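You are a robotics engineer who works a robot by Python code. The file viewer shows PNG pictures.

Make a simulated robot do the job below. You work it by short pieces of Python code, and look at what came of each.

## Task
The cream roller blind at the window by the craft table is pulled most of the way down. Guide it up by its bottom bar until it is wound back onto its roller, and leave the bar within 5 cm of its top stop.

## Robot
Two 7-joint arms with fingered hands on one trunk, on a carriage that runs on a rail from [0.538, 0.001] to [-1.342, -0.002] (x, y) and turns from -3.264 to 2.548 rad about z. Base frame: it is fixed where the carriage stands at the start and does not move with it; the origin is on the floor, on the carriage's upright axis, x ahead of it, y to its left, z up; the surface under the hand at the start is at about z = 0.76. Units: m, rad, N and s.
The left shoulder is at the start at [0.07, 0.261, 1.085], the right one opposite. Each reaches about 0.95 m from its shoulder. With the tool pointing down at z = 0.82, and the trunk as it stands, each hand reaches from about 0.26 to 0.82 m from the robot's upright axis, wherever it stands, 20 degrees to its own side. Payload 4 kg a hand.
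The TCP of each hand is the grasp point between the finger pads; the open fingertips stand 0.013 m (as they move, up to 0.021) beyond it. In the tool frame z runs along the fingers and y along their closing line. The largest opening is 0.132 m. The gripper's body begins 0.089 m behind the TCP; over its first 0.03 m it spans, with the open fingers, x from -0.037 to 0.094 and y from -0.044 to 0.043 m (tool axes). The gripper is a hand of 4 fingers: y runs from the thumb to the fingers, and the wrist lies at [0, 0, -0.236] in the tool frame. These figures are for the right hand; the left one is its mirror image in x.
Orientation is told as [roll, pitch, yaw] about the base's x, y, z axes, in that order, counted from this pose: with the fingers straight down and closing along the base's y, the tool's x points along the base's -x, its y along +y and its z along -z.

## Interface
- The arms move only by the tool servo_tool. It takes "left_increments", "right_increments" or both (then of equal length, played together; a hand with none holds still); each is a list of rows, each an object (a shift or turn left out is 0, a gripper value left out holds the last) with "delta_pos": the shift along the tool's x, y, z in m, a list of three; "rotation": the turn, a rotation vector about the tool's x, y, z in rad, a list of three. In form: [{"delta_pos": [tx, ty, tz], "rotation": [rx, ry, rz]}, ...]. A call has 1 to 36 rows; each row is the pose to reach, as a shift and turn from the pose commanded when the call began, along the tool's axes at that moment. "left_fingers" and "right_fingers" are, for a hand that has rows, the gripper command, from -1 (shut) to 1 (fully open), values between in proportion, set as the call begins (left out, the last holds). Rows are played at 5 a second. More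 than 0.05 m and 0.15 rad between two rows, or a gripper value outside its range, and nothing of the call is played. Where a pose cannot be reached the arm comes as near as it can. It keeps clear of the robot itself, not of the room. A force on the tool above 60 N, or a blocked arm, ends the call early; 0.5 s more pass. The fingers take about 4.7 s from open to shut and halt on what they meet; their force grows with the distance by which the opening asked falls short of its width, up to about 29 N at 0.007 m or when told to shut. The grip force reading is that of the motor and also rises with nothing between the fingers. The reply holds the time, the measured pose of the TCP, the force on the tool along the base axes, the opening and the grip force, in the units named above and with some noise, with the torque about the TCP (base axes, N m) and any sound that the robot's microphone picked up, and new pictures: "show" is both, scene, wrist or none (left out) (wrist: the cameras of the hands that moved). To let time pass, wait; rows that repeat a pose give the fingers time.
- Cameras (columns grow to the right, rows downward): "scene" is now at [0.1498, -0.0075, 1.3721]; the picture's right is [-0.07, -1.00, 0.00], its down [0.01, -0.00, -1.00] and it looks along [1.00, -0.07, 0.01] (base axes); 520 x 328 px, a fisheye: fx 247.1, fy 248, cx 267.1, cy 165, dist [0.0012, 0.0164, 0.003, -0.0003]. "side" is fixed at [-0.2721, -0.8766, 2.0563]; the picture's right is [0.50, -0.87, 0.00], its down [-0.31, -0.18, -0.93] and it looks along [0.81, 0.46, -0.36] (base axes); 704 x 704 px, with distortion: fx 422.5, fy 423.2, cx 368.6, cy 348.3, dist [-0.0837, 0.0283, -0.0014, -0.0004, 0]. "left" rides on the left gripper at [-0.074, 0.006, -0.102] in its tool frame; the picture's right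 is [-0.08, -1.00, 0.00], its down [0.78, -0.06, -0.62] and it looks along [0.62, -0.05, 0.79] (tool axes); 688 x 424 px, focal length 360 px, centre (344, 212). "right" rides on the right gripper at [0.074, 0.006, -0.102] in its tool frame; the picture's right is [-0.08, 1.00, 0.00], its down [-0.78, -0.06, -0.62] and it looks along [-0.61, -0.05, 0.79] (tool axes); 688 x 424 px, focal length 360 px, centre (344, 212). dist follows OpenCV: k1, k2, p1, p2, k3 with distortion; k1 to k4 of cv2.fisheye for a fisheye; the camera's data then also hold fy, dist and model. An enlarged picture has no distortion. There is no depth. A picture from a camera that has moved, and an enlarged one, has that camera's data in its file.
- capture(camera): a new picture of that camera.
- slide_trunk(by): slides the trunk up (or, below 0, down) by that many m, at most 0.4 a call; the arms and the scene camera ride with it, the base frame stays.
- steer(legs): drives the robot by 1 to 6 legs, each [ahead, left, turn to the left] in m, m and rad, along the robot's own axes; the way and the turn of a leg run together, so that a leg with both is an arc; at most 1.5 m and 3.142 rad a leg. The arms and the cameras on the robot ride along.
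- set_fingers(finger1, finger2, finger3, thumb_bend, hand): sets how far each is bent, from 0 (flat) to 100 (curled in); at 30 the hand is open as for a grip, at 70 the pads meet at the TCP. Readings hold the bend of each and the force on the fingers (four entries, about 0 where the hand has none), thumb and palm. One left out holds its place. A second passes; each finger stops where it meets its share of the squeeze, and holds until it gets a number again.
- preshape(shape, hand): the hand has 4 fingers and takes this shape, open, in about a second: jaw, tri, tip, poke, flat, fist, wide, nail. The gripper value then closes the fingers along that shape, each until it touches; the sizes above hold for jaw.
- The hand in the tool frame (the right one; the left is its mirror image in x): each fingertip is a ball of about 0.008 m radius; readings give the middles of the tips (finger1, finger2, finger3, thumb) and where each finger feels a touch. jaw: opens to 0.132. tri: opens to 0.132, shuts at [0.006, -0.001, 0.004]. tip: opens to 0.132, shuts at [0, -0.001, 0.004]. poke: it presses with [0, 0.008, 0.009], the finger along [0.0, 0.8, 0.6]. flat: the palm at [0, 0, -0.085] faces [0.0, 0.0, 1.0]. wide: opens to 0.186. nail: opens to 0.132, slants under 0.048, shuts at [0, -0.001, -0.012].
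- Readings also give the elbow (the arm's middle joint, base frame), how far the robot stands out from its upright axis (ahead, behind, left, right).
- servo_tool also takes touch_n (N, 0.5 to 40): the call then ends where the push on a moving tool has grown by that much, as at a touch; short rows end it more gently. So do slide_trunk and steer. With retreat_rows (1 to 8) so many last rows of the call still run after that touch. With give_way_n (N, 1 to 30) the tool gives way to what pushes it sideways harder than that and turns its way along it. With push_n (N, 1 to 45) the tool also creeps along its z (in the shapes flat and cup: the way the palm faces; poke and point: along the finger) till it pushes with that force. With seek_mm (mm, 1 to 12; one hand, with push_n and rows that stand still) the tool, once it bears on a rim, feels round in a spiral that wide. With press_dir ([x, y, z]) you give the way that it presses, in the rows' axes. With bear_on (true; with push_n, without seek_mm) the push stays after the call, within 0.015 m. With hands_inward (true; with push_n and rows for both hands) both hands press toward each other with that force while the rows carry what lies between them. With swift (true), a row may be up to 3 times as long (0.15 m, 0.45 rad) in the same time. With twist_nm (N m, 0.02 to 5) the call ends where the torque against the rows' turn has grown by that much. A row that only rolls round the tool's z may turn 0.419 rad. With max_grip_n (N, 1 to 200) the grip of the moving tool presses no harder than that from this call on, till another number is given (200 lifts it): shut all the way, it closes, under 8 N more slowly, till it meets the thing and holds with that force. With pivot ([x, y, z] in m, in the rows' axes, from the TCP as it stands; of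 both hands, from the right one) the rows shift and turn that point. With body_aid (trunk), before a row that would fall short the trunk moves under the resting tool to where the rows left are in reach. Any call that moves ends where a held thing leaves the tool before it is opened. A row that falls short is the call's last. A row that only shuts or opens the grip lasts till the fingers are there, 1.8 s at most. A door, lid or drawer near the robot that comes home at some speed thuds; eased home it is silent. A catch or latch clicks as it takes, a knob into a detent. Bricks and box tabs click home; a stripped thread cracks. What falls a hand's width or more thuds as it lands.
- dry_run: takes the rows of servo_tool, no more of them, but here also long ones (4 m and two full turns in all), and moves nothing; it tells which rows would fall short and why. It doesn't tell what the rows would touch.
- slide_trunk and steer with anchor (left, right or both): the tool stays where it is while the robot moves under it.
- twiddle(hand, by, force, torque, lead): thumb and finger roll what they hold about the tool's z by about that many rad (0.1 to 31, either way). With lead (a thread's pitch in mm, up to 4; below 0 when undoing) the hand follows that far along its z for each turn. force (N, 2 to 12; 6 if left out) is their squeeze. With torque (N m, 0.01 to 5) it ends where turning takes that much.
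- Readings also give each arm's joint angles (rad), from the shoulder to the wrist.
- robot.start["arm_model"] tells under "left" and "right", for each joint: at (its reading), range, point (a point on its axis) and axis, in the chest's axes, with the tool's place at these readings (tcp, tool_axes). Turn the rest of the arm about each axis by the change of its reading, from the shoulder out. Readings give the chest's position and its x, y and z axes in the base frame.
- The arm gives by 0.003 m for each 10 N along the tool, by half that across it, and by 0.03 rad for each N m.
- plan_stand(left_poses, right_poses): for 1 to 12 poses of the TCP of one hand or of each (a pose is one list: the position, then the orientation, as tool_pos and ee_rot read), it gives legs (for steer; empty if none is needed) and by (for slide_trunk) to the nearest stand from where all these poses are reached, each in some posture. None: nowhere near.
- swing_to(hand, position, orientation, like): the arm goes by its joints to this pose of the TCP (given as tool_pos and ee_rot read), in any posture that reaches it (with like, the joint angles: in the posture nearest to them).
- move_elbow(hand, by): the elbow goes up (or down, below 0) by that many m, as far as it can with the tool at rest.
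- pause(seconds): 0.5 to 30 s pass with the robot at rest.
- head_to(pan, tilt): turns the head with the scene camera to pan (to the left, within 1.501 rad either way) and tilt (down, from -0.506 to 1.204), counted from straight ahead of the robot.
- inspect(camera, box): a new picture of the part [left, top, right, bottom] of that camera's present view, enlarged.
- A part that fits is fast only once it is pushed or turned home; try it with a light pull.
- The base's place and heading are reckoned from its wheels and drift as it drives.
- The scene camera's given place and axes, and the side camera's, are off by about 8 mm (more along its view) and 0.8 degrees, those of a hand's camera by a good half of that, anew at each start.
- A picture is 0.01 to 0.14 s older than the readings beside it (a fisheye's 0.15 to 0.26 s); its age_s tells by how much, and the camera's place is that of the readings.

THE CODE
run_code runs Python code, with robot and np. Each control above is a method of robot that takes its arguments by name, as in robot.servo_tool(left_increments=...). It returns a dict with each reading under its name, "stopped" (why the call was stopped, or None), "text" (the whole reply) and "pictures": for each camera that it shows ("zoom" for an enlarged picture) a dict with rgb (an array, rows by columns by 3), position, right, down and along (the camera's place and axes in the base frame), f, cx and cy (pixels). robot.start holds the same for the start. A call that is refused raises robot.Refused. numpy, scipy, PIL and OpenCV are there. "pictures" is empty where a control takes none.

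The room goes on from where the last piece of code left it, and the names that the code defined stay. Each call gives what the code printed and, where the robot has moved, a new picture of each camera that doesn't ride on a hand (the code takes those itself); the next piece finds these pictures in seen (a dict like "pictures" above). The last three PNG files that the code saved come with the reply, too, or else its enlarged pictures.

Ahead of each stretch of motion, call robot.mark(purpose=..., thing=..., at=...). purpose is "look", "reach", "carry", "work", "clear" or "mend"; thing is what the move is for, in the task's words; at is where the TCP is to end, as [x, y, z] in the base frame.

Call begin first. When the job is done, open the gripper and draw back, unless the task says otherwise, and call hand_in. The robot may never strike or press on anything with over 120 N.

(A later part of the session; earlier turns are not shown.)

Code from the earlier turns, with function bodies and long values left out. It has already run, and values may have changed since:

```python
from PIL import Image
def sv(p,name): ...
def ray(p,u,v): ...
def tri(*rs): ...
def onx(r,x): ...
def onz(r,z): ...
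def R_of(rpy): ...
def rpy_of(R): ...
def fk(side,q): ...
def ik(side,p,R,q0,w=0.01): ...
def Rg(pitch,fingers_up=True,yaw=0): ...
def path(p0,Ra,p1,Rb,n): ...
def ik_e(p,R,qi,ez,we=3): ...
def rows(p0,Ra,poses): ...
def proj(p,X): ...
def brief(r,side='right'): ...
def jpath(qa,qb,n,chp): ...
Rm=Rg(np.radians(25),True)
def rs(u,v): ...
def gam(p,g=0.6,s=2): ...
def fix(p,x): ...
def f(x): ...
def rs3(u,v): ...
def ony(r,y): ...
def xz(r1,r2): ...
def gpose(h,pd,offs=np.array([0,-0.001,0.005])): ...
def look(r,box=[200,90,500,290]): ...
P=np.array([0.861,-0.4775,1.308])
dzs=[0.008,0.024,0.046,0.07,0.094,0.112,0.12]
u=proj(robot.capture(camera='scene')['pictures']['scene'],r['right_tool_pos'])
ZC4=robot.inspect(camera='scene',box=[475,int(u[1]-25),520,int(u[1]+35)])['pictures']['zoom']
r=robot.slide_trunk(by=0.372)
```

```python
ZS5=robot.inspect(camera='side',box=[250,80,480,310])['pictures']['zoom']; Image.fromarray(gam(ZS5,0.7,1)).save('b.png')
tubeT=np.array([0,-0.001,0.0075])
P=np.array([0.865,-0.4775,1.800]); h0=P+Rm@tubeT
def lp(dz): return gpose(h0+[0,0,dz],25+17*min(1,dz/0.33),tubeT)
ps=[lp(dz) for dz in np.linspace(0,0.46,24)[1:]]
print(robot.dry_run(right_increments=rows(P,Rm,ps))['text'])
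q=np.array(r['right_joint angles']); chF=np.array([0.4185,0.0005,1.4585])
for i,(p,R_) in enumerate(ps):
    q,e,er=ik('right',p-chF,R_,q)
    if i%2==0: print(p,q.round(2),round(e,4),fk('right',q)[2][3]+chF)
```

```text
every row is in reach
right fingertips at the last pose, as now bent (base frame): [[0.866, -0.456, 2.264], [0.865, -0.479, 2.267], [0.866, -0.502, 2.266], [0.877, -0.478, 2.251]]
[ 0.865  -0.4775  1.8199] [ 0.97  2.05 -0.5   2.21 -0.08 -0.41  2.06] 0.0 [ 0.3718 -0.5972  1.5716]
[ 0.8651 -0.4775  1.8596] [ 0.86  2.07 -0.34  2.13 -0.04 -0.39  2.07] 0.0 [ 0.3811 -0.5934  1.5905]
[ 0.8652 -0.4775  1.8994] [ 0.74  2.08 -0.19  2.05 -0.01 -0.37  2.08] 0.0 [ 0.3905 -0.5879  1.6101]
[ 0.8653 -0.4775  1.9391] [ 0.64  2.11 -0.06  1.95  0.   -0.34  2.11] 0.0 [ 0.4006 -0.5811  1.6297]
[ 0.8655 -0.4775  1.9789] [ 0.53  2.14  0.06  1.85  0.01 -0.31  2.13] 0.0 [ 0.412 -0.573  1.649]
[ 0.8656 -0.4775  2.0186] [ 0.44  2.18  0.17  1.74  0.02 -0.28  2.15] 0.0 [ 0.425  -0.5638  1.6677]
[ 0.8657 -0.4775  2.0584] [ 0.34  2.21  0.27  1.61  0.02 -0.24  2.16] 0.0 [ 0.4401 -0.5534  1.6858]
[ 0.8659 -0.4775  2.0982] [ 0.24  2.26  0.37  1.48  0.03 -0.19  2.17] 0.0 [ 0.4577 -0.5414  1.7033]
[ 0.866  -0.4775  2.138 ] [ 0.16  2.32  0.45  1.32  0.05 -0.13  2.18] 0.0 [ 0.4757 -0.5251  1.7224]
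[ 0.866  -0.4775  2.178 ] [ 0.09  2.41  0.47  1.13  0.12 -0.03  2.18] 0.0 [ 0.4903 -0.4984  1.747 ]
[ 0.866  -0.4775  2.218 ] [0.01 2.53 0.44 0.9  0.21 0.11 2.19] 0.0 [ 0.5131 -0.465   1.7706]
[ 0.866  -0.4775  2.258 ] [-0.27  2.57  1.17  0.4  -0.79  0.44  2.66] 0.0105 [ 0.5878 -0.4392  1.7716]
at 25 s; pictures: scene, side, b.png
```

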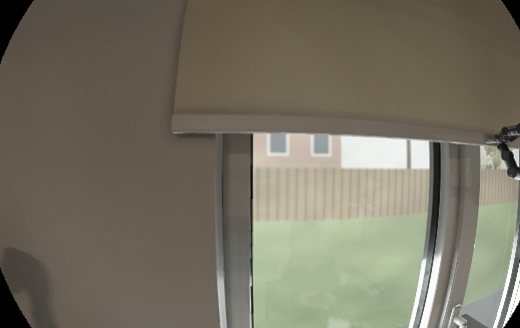

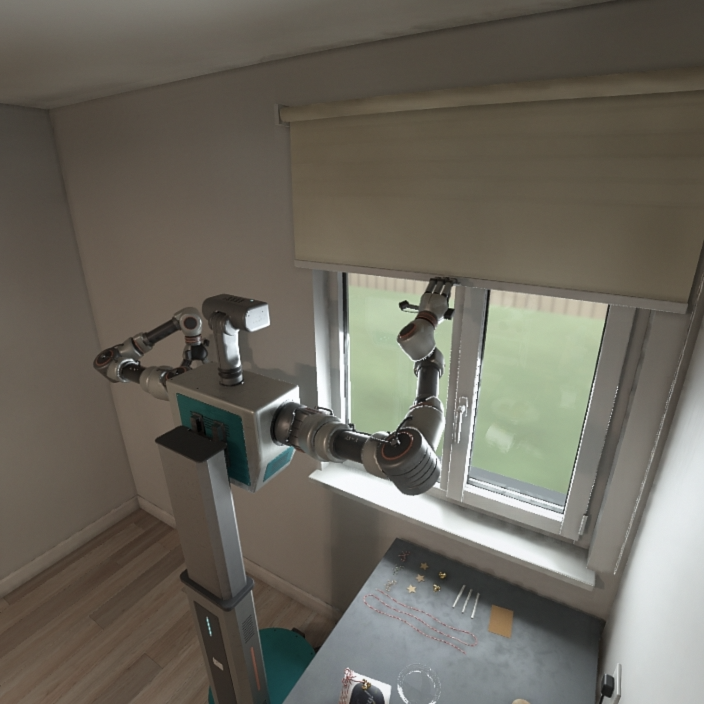

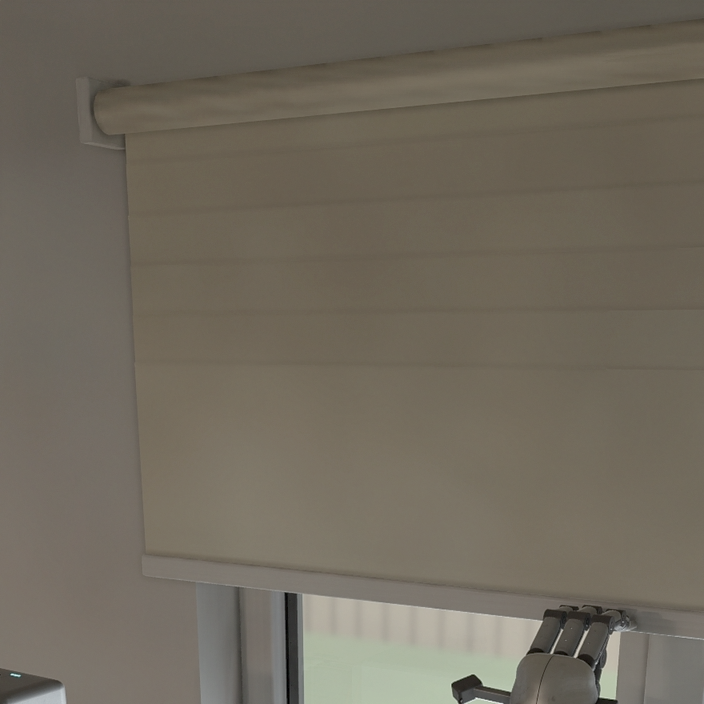

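```python
for uv in ((400,107),(400,139),(400,199),(400,255),(400,311),(400,366),(400,580),(400,604)):
    print(uv,onx(ray(ZS5,*uv),0.895))
```

```text
(400, 107) [ 0.895  -0.2485  2.2526]
(400, 139) [ 0.895  -0.2488  2.2262]
(400, 199) [ 0.895  -0.2494  2.1753]
(400, 255) [ 0.895  -0.25    2.1265]
(400, 311) [ 0.895  -0.2507  2.0762]
(400, 366) [ 0.895  -0.2513  2.0253]
(400, 580) [ 0.895  -0.2539  1.8121]
(400, 604) [ 0.895  -0.2542  1.7865]
at 25 s; pictures: none, as the robot has not moved
```

```python
dzs=[0.008,0.026,0.05,0.076,0.102,0.128,0.154,0.178,0.198,0.21]
rw=rows(P,Rm,[(P+[0,0,dz],Rm) for dz in dzs])
print(robot.dry_run(right_increments=rw+rows(P,Rm,[(P+[0,0,0.32],Rm)]))['text'])
robot.mark(purpose='work',thing='bottom bar of the roller blind, guided up to its top stop',at=[0.861,-0.478,2.05])
r=robot.servo_tool(right_increments=rw); brief(r)
print(r.get('right_touch'),r['right_fingertips'],r.get('sound'))
ZW5=look(r)
ZS5=robot.inspect(camera='side',box=[250,60,480,290])['pictures']['zoom']; Image.fromarray(gam(ZS5,0.7,1)).save('b.png')
```

```text
every row is in reach
right fingertips at the last pose, as now bent (base frame): [[0.867, -0.455, 2.126], [0.867, -0.478, 2.129], [0.867, -0.501, 2.128], [0.873, -0.478, 2.11]]
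stopped None t 27.5
  right tool_pos [0.8607, -0.4781, 2.011]
  right ee_rot [2.005, 0.001, -1.567]
  right force [-4.3, -1.5, -1.8]
  right torque [-0.01, 0.03, -0.04]
  right finger_gap 0.003
  right grip_force 5.4
  right finger forces [0.7, 2.5, 1.5, 0.0, 5.4, 0.0]
  right joint angles [0.534, 2.402, -0.038, 1.723, 0.344, -0.08, 2.059]
  right elbow [0.3744, -0.5078, 1.7119]
  base [0.4175, -0.0002, -0.001] chest [0.4182, 0.0012, 1.4586] [-0.936, 0.004]
[[0.0196, -0.0004, 0.0078], [0.0003, 0.0021, 0.008], [-0.02, 0.0005, 0.0081], [-0.0002, -0.0052, 0.0054]] [[0.023, 0.0051, 0.0036], [0.0, 0.0081, 0.0052], [-0.0236, 0.007, 0.0045], [-0.0005, -0.0126, 0.0035]] None
at 28 s; pictures: scene, side, a.png, b.png
```

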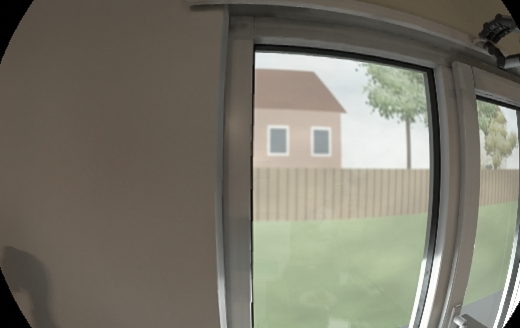

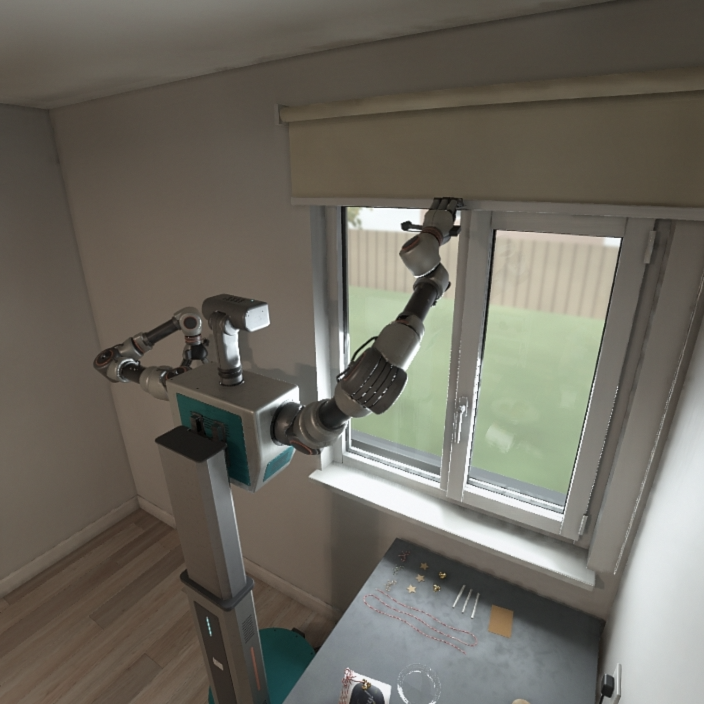

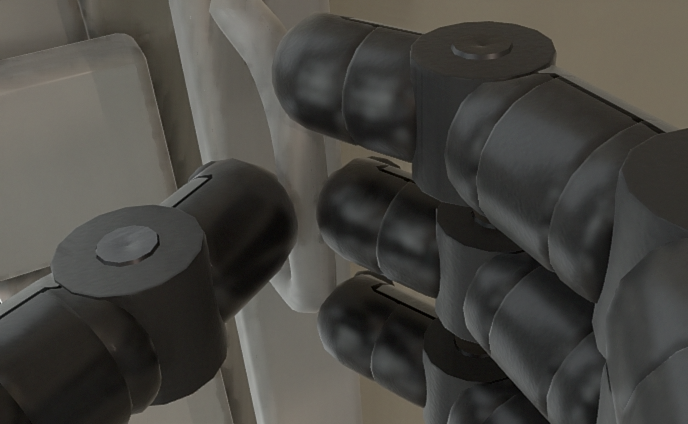

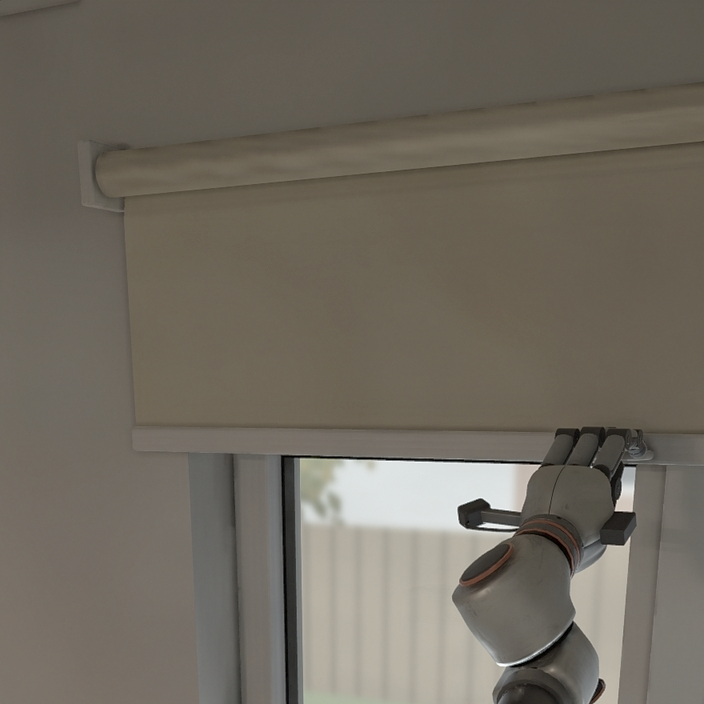

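```python
P=np.array([0.865,-0.4775,2.010])
dzs=list(np.arange(0.005,0.0301,0.005))+list(np.arange(0.0325,0.10,0.0025))
r=robot.servo_tool(right_increments=rows(P,Rm,[(P+[0,0,dz],Rm) for dz in dzs]),touch_n=5); brief(r)
print(r.get('right_touch'),r['right_fingertips'],r.get('sound'))
print([l for l in r['text'].split('\n') if not l.startswith(('left_','right_'))])
ZW5=look(r)
ZS6=robot.inspect(camera='side',box=[250,60,480,290])['pictures']['zoom']; Image.fromarray(gam(ZS6,0.7,1)).save('b.png')
```

```text
stopped stopped in row 12 (right hand): the force on the tool changed by as much as was asked; the commanded pose now lies on the row's line, as far along as the tool got t 30.4
  right tool_pos [0.8595, -0.4788, 2.0509]
  right ee_rot [2.007, 0.002, -1.568]
  right force [-4.4, -0.8, -2.4]
  right torque [0.0, 0.02, -0.04]
  right finger_gap 0.0031
  right grip_force 4.4
  right finger forces [0.7, 2.2, 1.4, 0.0, 5.2, 0.0]
  right joint angles [0.466, 2.489, -0.021, 1.587, 0.424, 0.01, 2.066]
  right elbow [0.3872, -0.4891, 1.7349]
  base [0.4175, -0.0002, -0.001] chest [0.4184, 0.0008, 1.4586] [-0.935, 0.005]
[[0.0198, 0.0003, 0.0076], [0.0007, 0.0022, 0.0074], [-0.0199, 0.0007, 0.0079], [-0.0003, -0.0053, 0.0063]] [[0.0224, 0.0041, 0.0044], [0.0, 0.0081, 0.0052], [-0.0229, 0.0059, 0.0052], [-0.0005, -0.0126, 0.0035]] None
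['time_s: 30.4', "right joints allow a turn about the tool's z of: [1.92, -6.283]", 'trunk travel left (down, up): [-0.935, 0.005]', 'robot x, y, heading: [0.4175, -0.0002, -0.001]', 'stands out: [0.463, 1.972, 0.705, 0.573]', 'chest position: [0.4184, 0.0008, 1.4586]', 'chest axes: [[1.0, -0.0014, 0.0014], [0.0014, 1.0, 0.0004], [-0.0014, -0.0004, 1.0]]', 'head pan, tilt: [-0.075, -0.012]', "stopped in row 12 (right hand): the force on the tool changed by as much as was asked; the commanded pose now lies on the row's line, as far along as the tool got"]
at 30 s; pictures: scene, side, a.png, b.png
```

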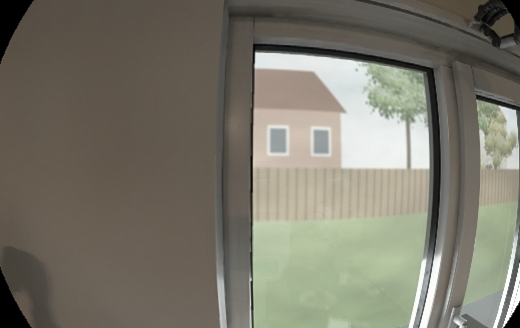

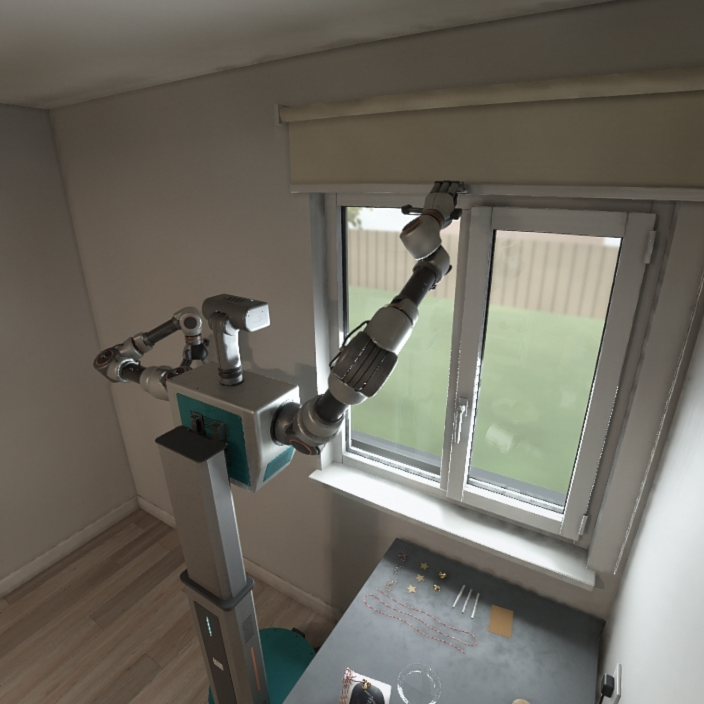

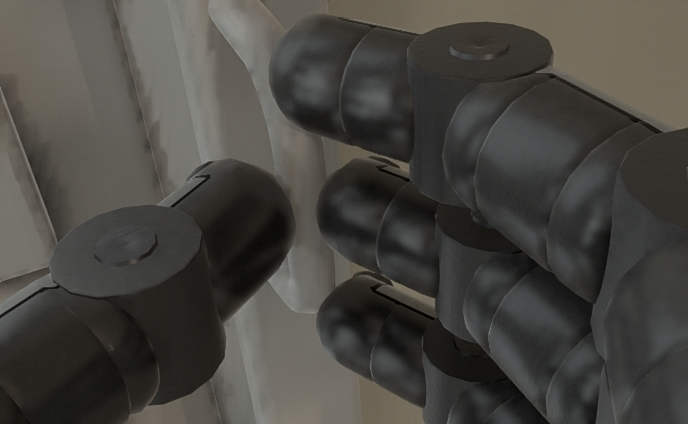

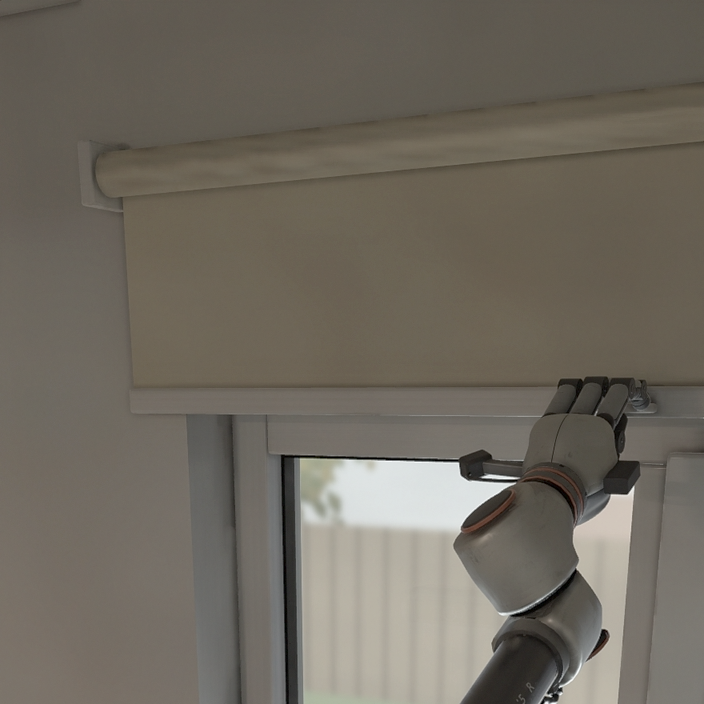

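```python
Zb=robot.inspect(camera='side',box=[280,165,330,215])['pictures']['zoom']
dzs=[0.001,0.002,0.003,0.004,0.005,0.005,0.005]
r=robot.servo_tool(right_increments=rows(P,Rm,[(P+[0,0,dz],Rm) for dz in dzs]),touch_n=14); brief(r)
print(r.get('right_mean force'),r.get('right_touch'),r['right_fingertips'],r.get('sound'))
Za=robot.inspect(camera='side',box=[280,165,330,215])['pictures']['zoom']
Image.fromarray(np.hstack([gam(Zb,0.7,1),gam(Za,0.7,1)])).save('b.png'); print(Za['f'])
ZW5=look(r)
```

```text
stopped None t 32.3
  right tool_pos [0.8614, -0.4784, 2.0533]
  right ee_rot [2.003, 0.003, -1.566]
  right force [-6.4, 0.9, -12.8]
  right torque [0.0, 0.1, 0.0]
  right finger_gap 0.0039
  right grip_force 14.0
  right finger forces [0.9, 3.4, 1.8, 0.0, 16.2, 0.0]
  right joint angles [0.461, 2.499, -0.026, 1.576, 0.433, 0.024, 2.07]
  right elbow [0.3856, -0.4826, 1.7411]
  base [0.4175, -0.0002, -0.001] chest [0.4184, 0.0005, 1.4585] [-0.935, 0.005]
[-7.42, 0.8, -12.11] [[0.0201, -0.0012, 0.0078], [-0.0005, 0.0007, 0.0062], [-0.0198, 0.0002, 0.0071], [-0.0002, -0.0067, 0.0064]] [[0.0226, 0.003, 0.003], [0.0005, 0.0076, 0.0045], [-0.0222, 0.0055, 0.0042], [-0.0001, -0.0135, 0.0029]] None
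5726.6
at 32 s; pictures: scene, side, b.png, a.png
```

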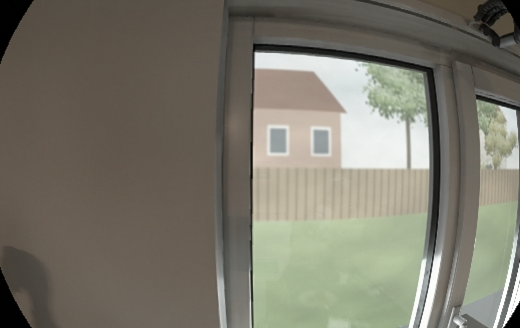

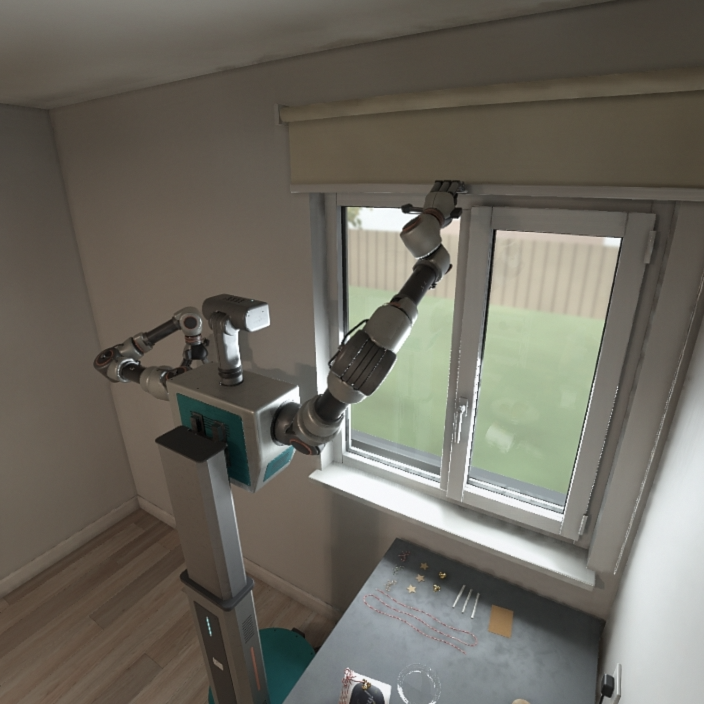

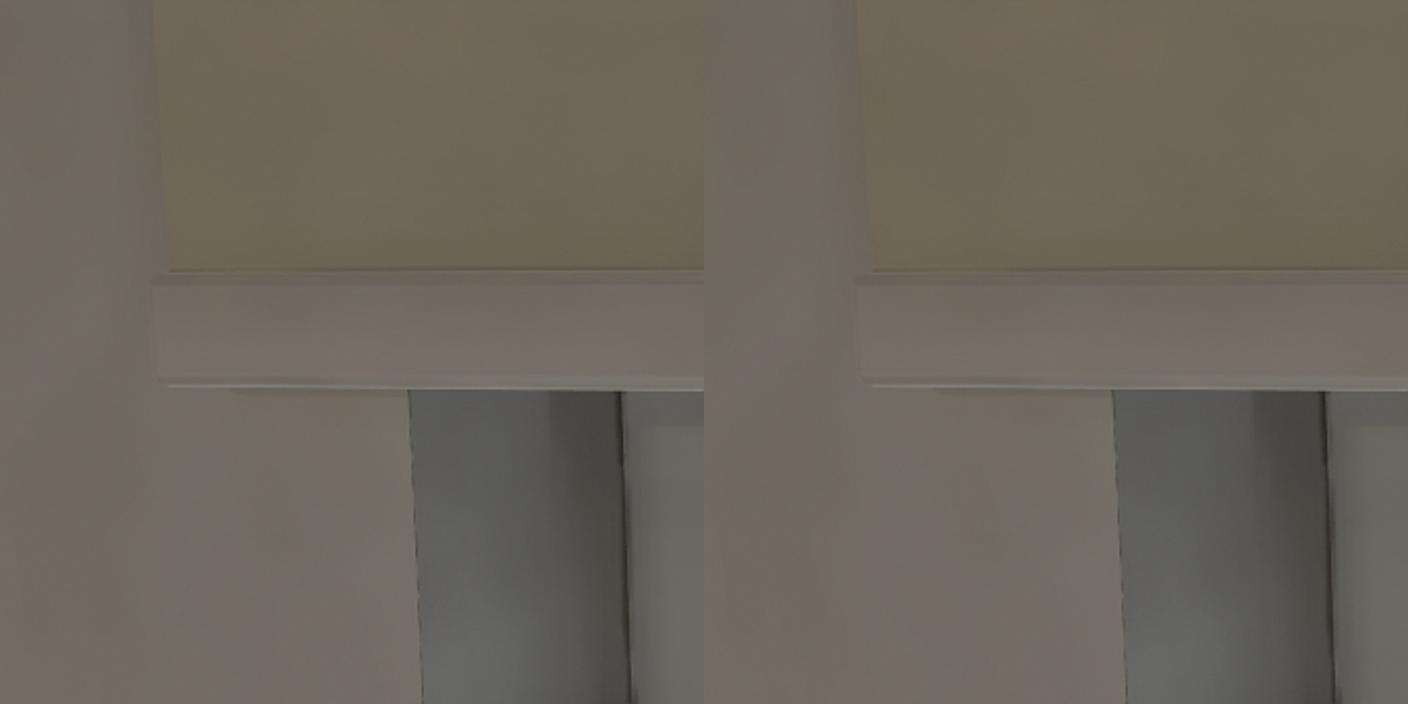

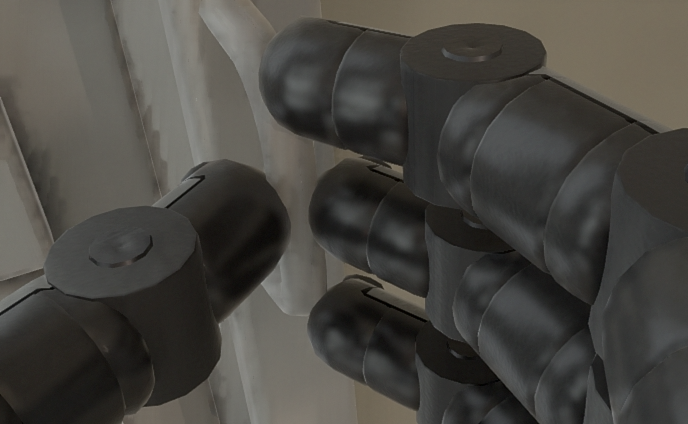

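```python
D=[[-0.002,0,-0.002],[-0.004,0,-0.003],[-0.008,0,-0.005],[-0.017,0,-0.009],[-0.03,0,-0.015],[-0.046,0,-0.022],[-0.062,0,-0.031],[-0.077,0,-0.043],[-0.09,0,-0.057],[-0.101,0,-0.073],[-0.11,0,-0.09],[-0.117,0,-0.107],[-0.122,0,-0.122],[-0.126,0,-0.135],[-0.129,0,-0.145],[-0.13,0,-0.15]]
rw=rows(P,Rm,[(P+np.array(d),Rm) for d in D])
d=robot.dry_run(right_increments=rw); print(d['text'])
if 'every row is in reach' in d['text']:
    robot.mark(purpose='clear',thing='bottom bar of the roller blind',at=[0.735,-0.478,1.906])
    r=robot.servo_tool(right_increments=rw,right_fingers=1,show='wrist'); brief(r); print(r.get('sound'))
    sv(r['pictures']['right'],'a.png')
    Zc=robot.inspect(camera='side',box=[280,165,330,215])['pictures']['zoom']
    Image.fromarray(np.hstack([gam(Za,0.7,1),gam(Zc,0.7,1)])).save('b.png')
```

```text
every row is in reach
right fingertips at the last pose, as now bent (base frame): [[0.737, -0.455, 1.909], [0.737, -0.478, 1.914], [0.737, -0.501, 1.912], [0.743, -0.478, 1.895]]
stopped None t 36.0
  right tool_pos [0.7335, -0.4806, 1.9064]
  right ee_rot [2.005, 0.004, -1.57]
  right force [0.6, -0.6, -1.1]
  right torque [-0.02, 0.03, 0.01]
  right finger_gap 0.1317
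  right grip_force 0.0
  right finger forces [0.1, 0.1, 0.0, 0.0, 0.0, 0.1]
  right joint angles [1.127, 2.454, -0.456, 2.161, 0.332, -0.075, 2.011]
  right elbow [0.2501, -0.5079, 1.6034]
  base [0.4175, -0.0002, -0.001] chest [0.42, 0.0005, 1.4585] [-0.935, 0.005]
None
at 36 s; pictures: scene, side, a.png, b.png
```

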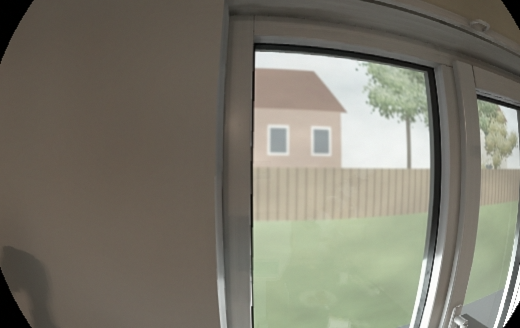

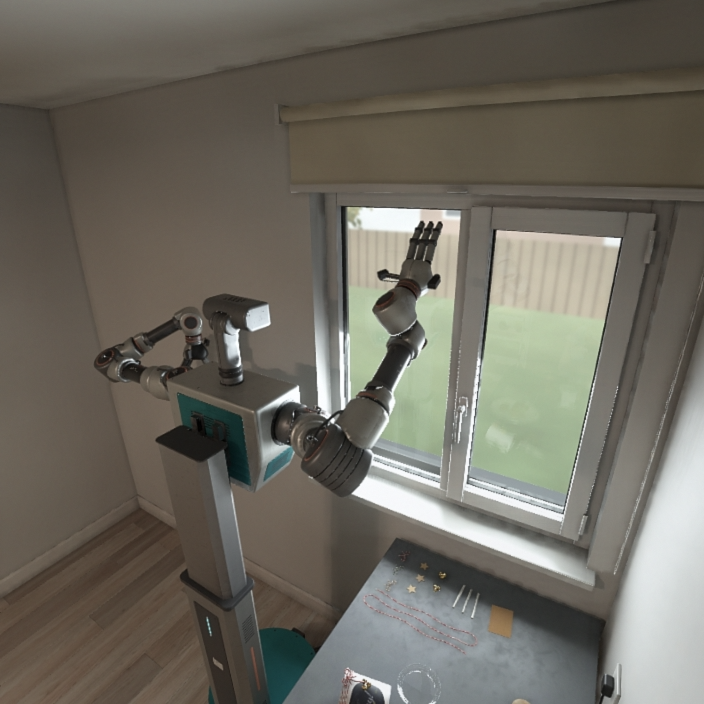

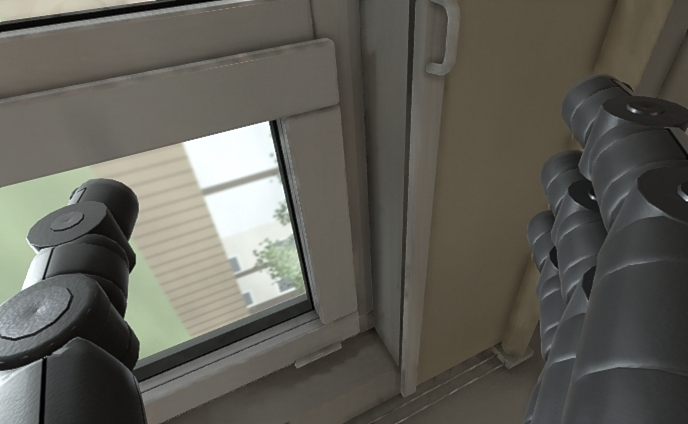

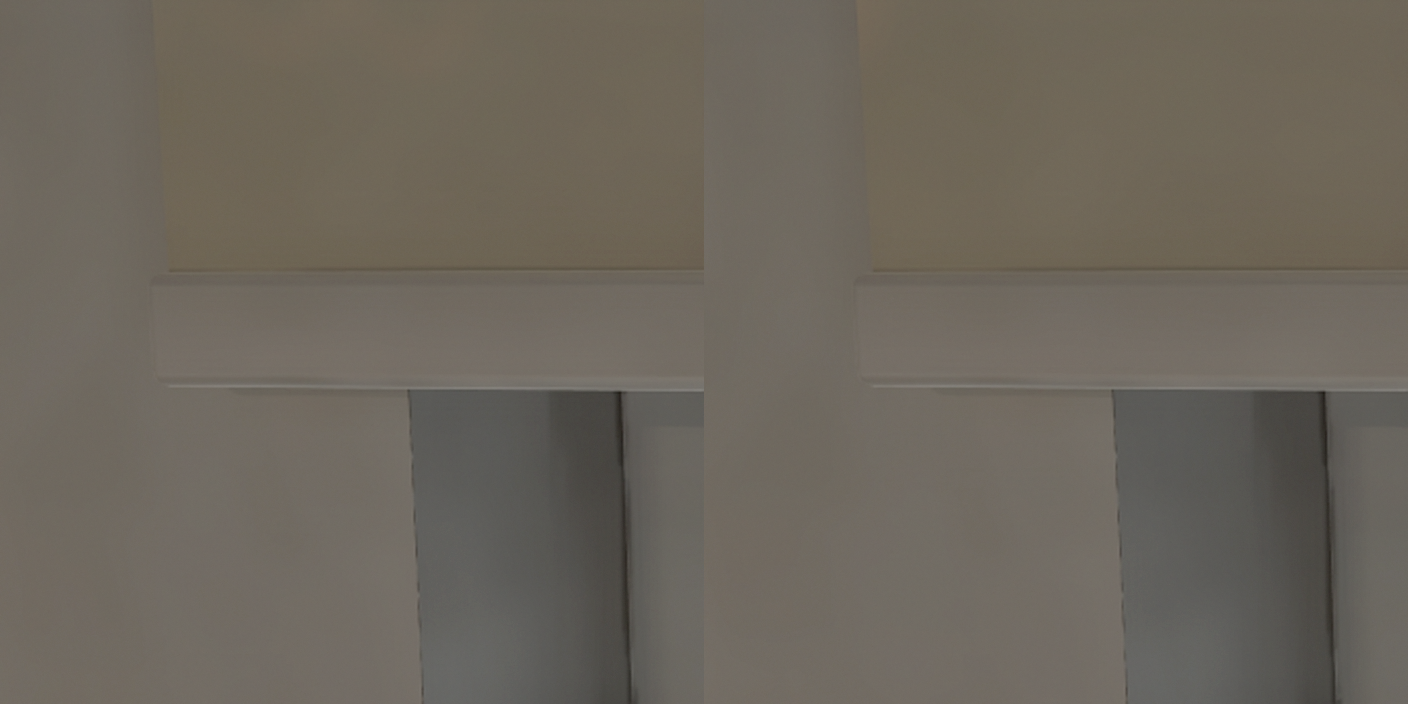

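Request:
hand_in()

```text
Handed in.
```

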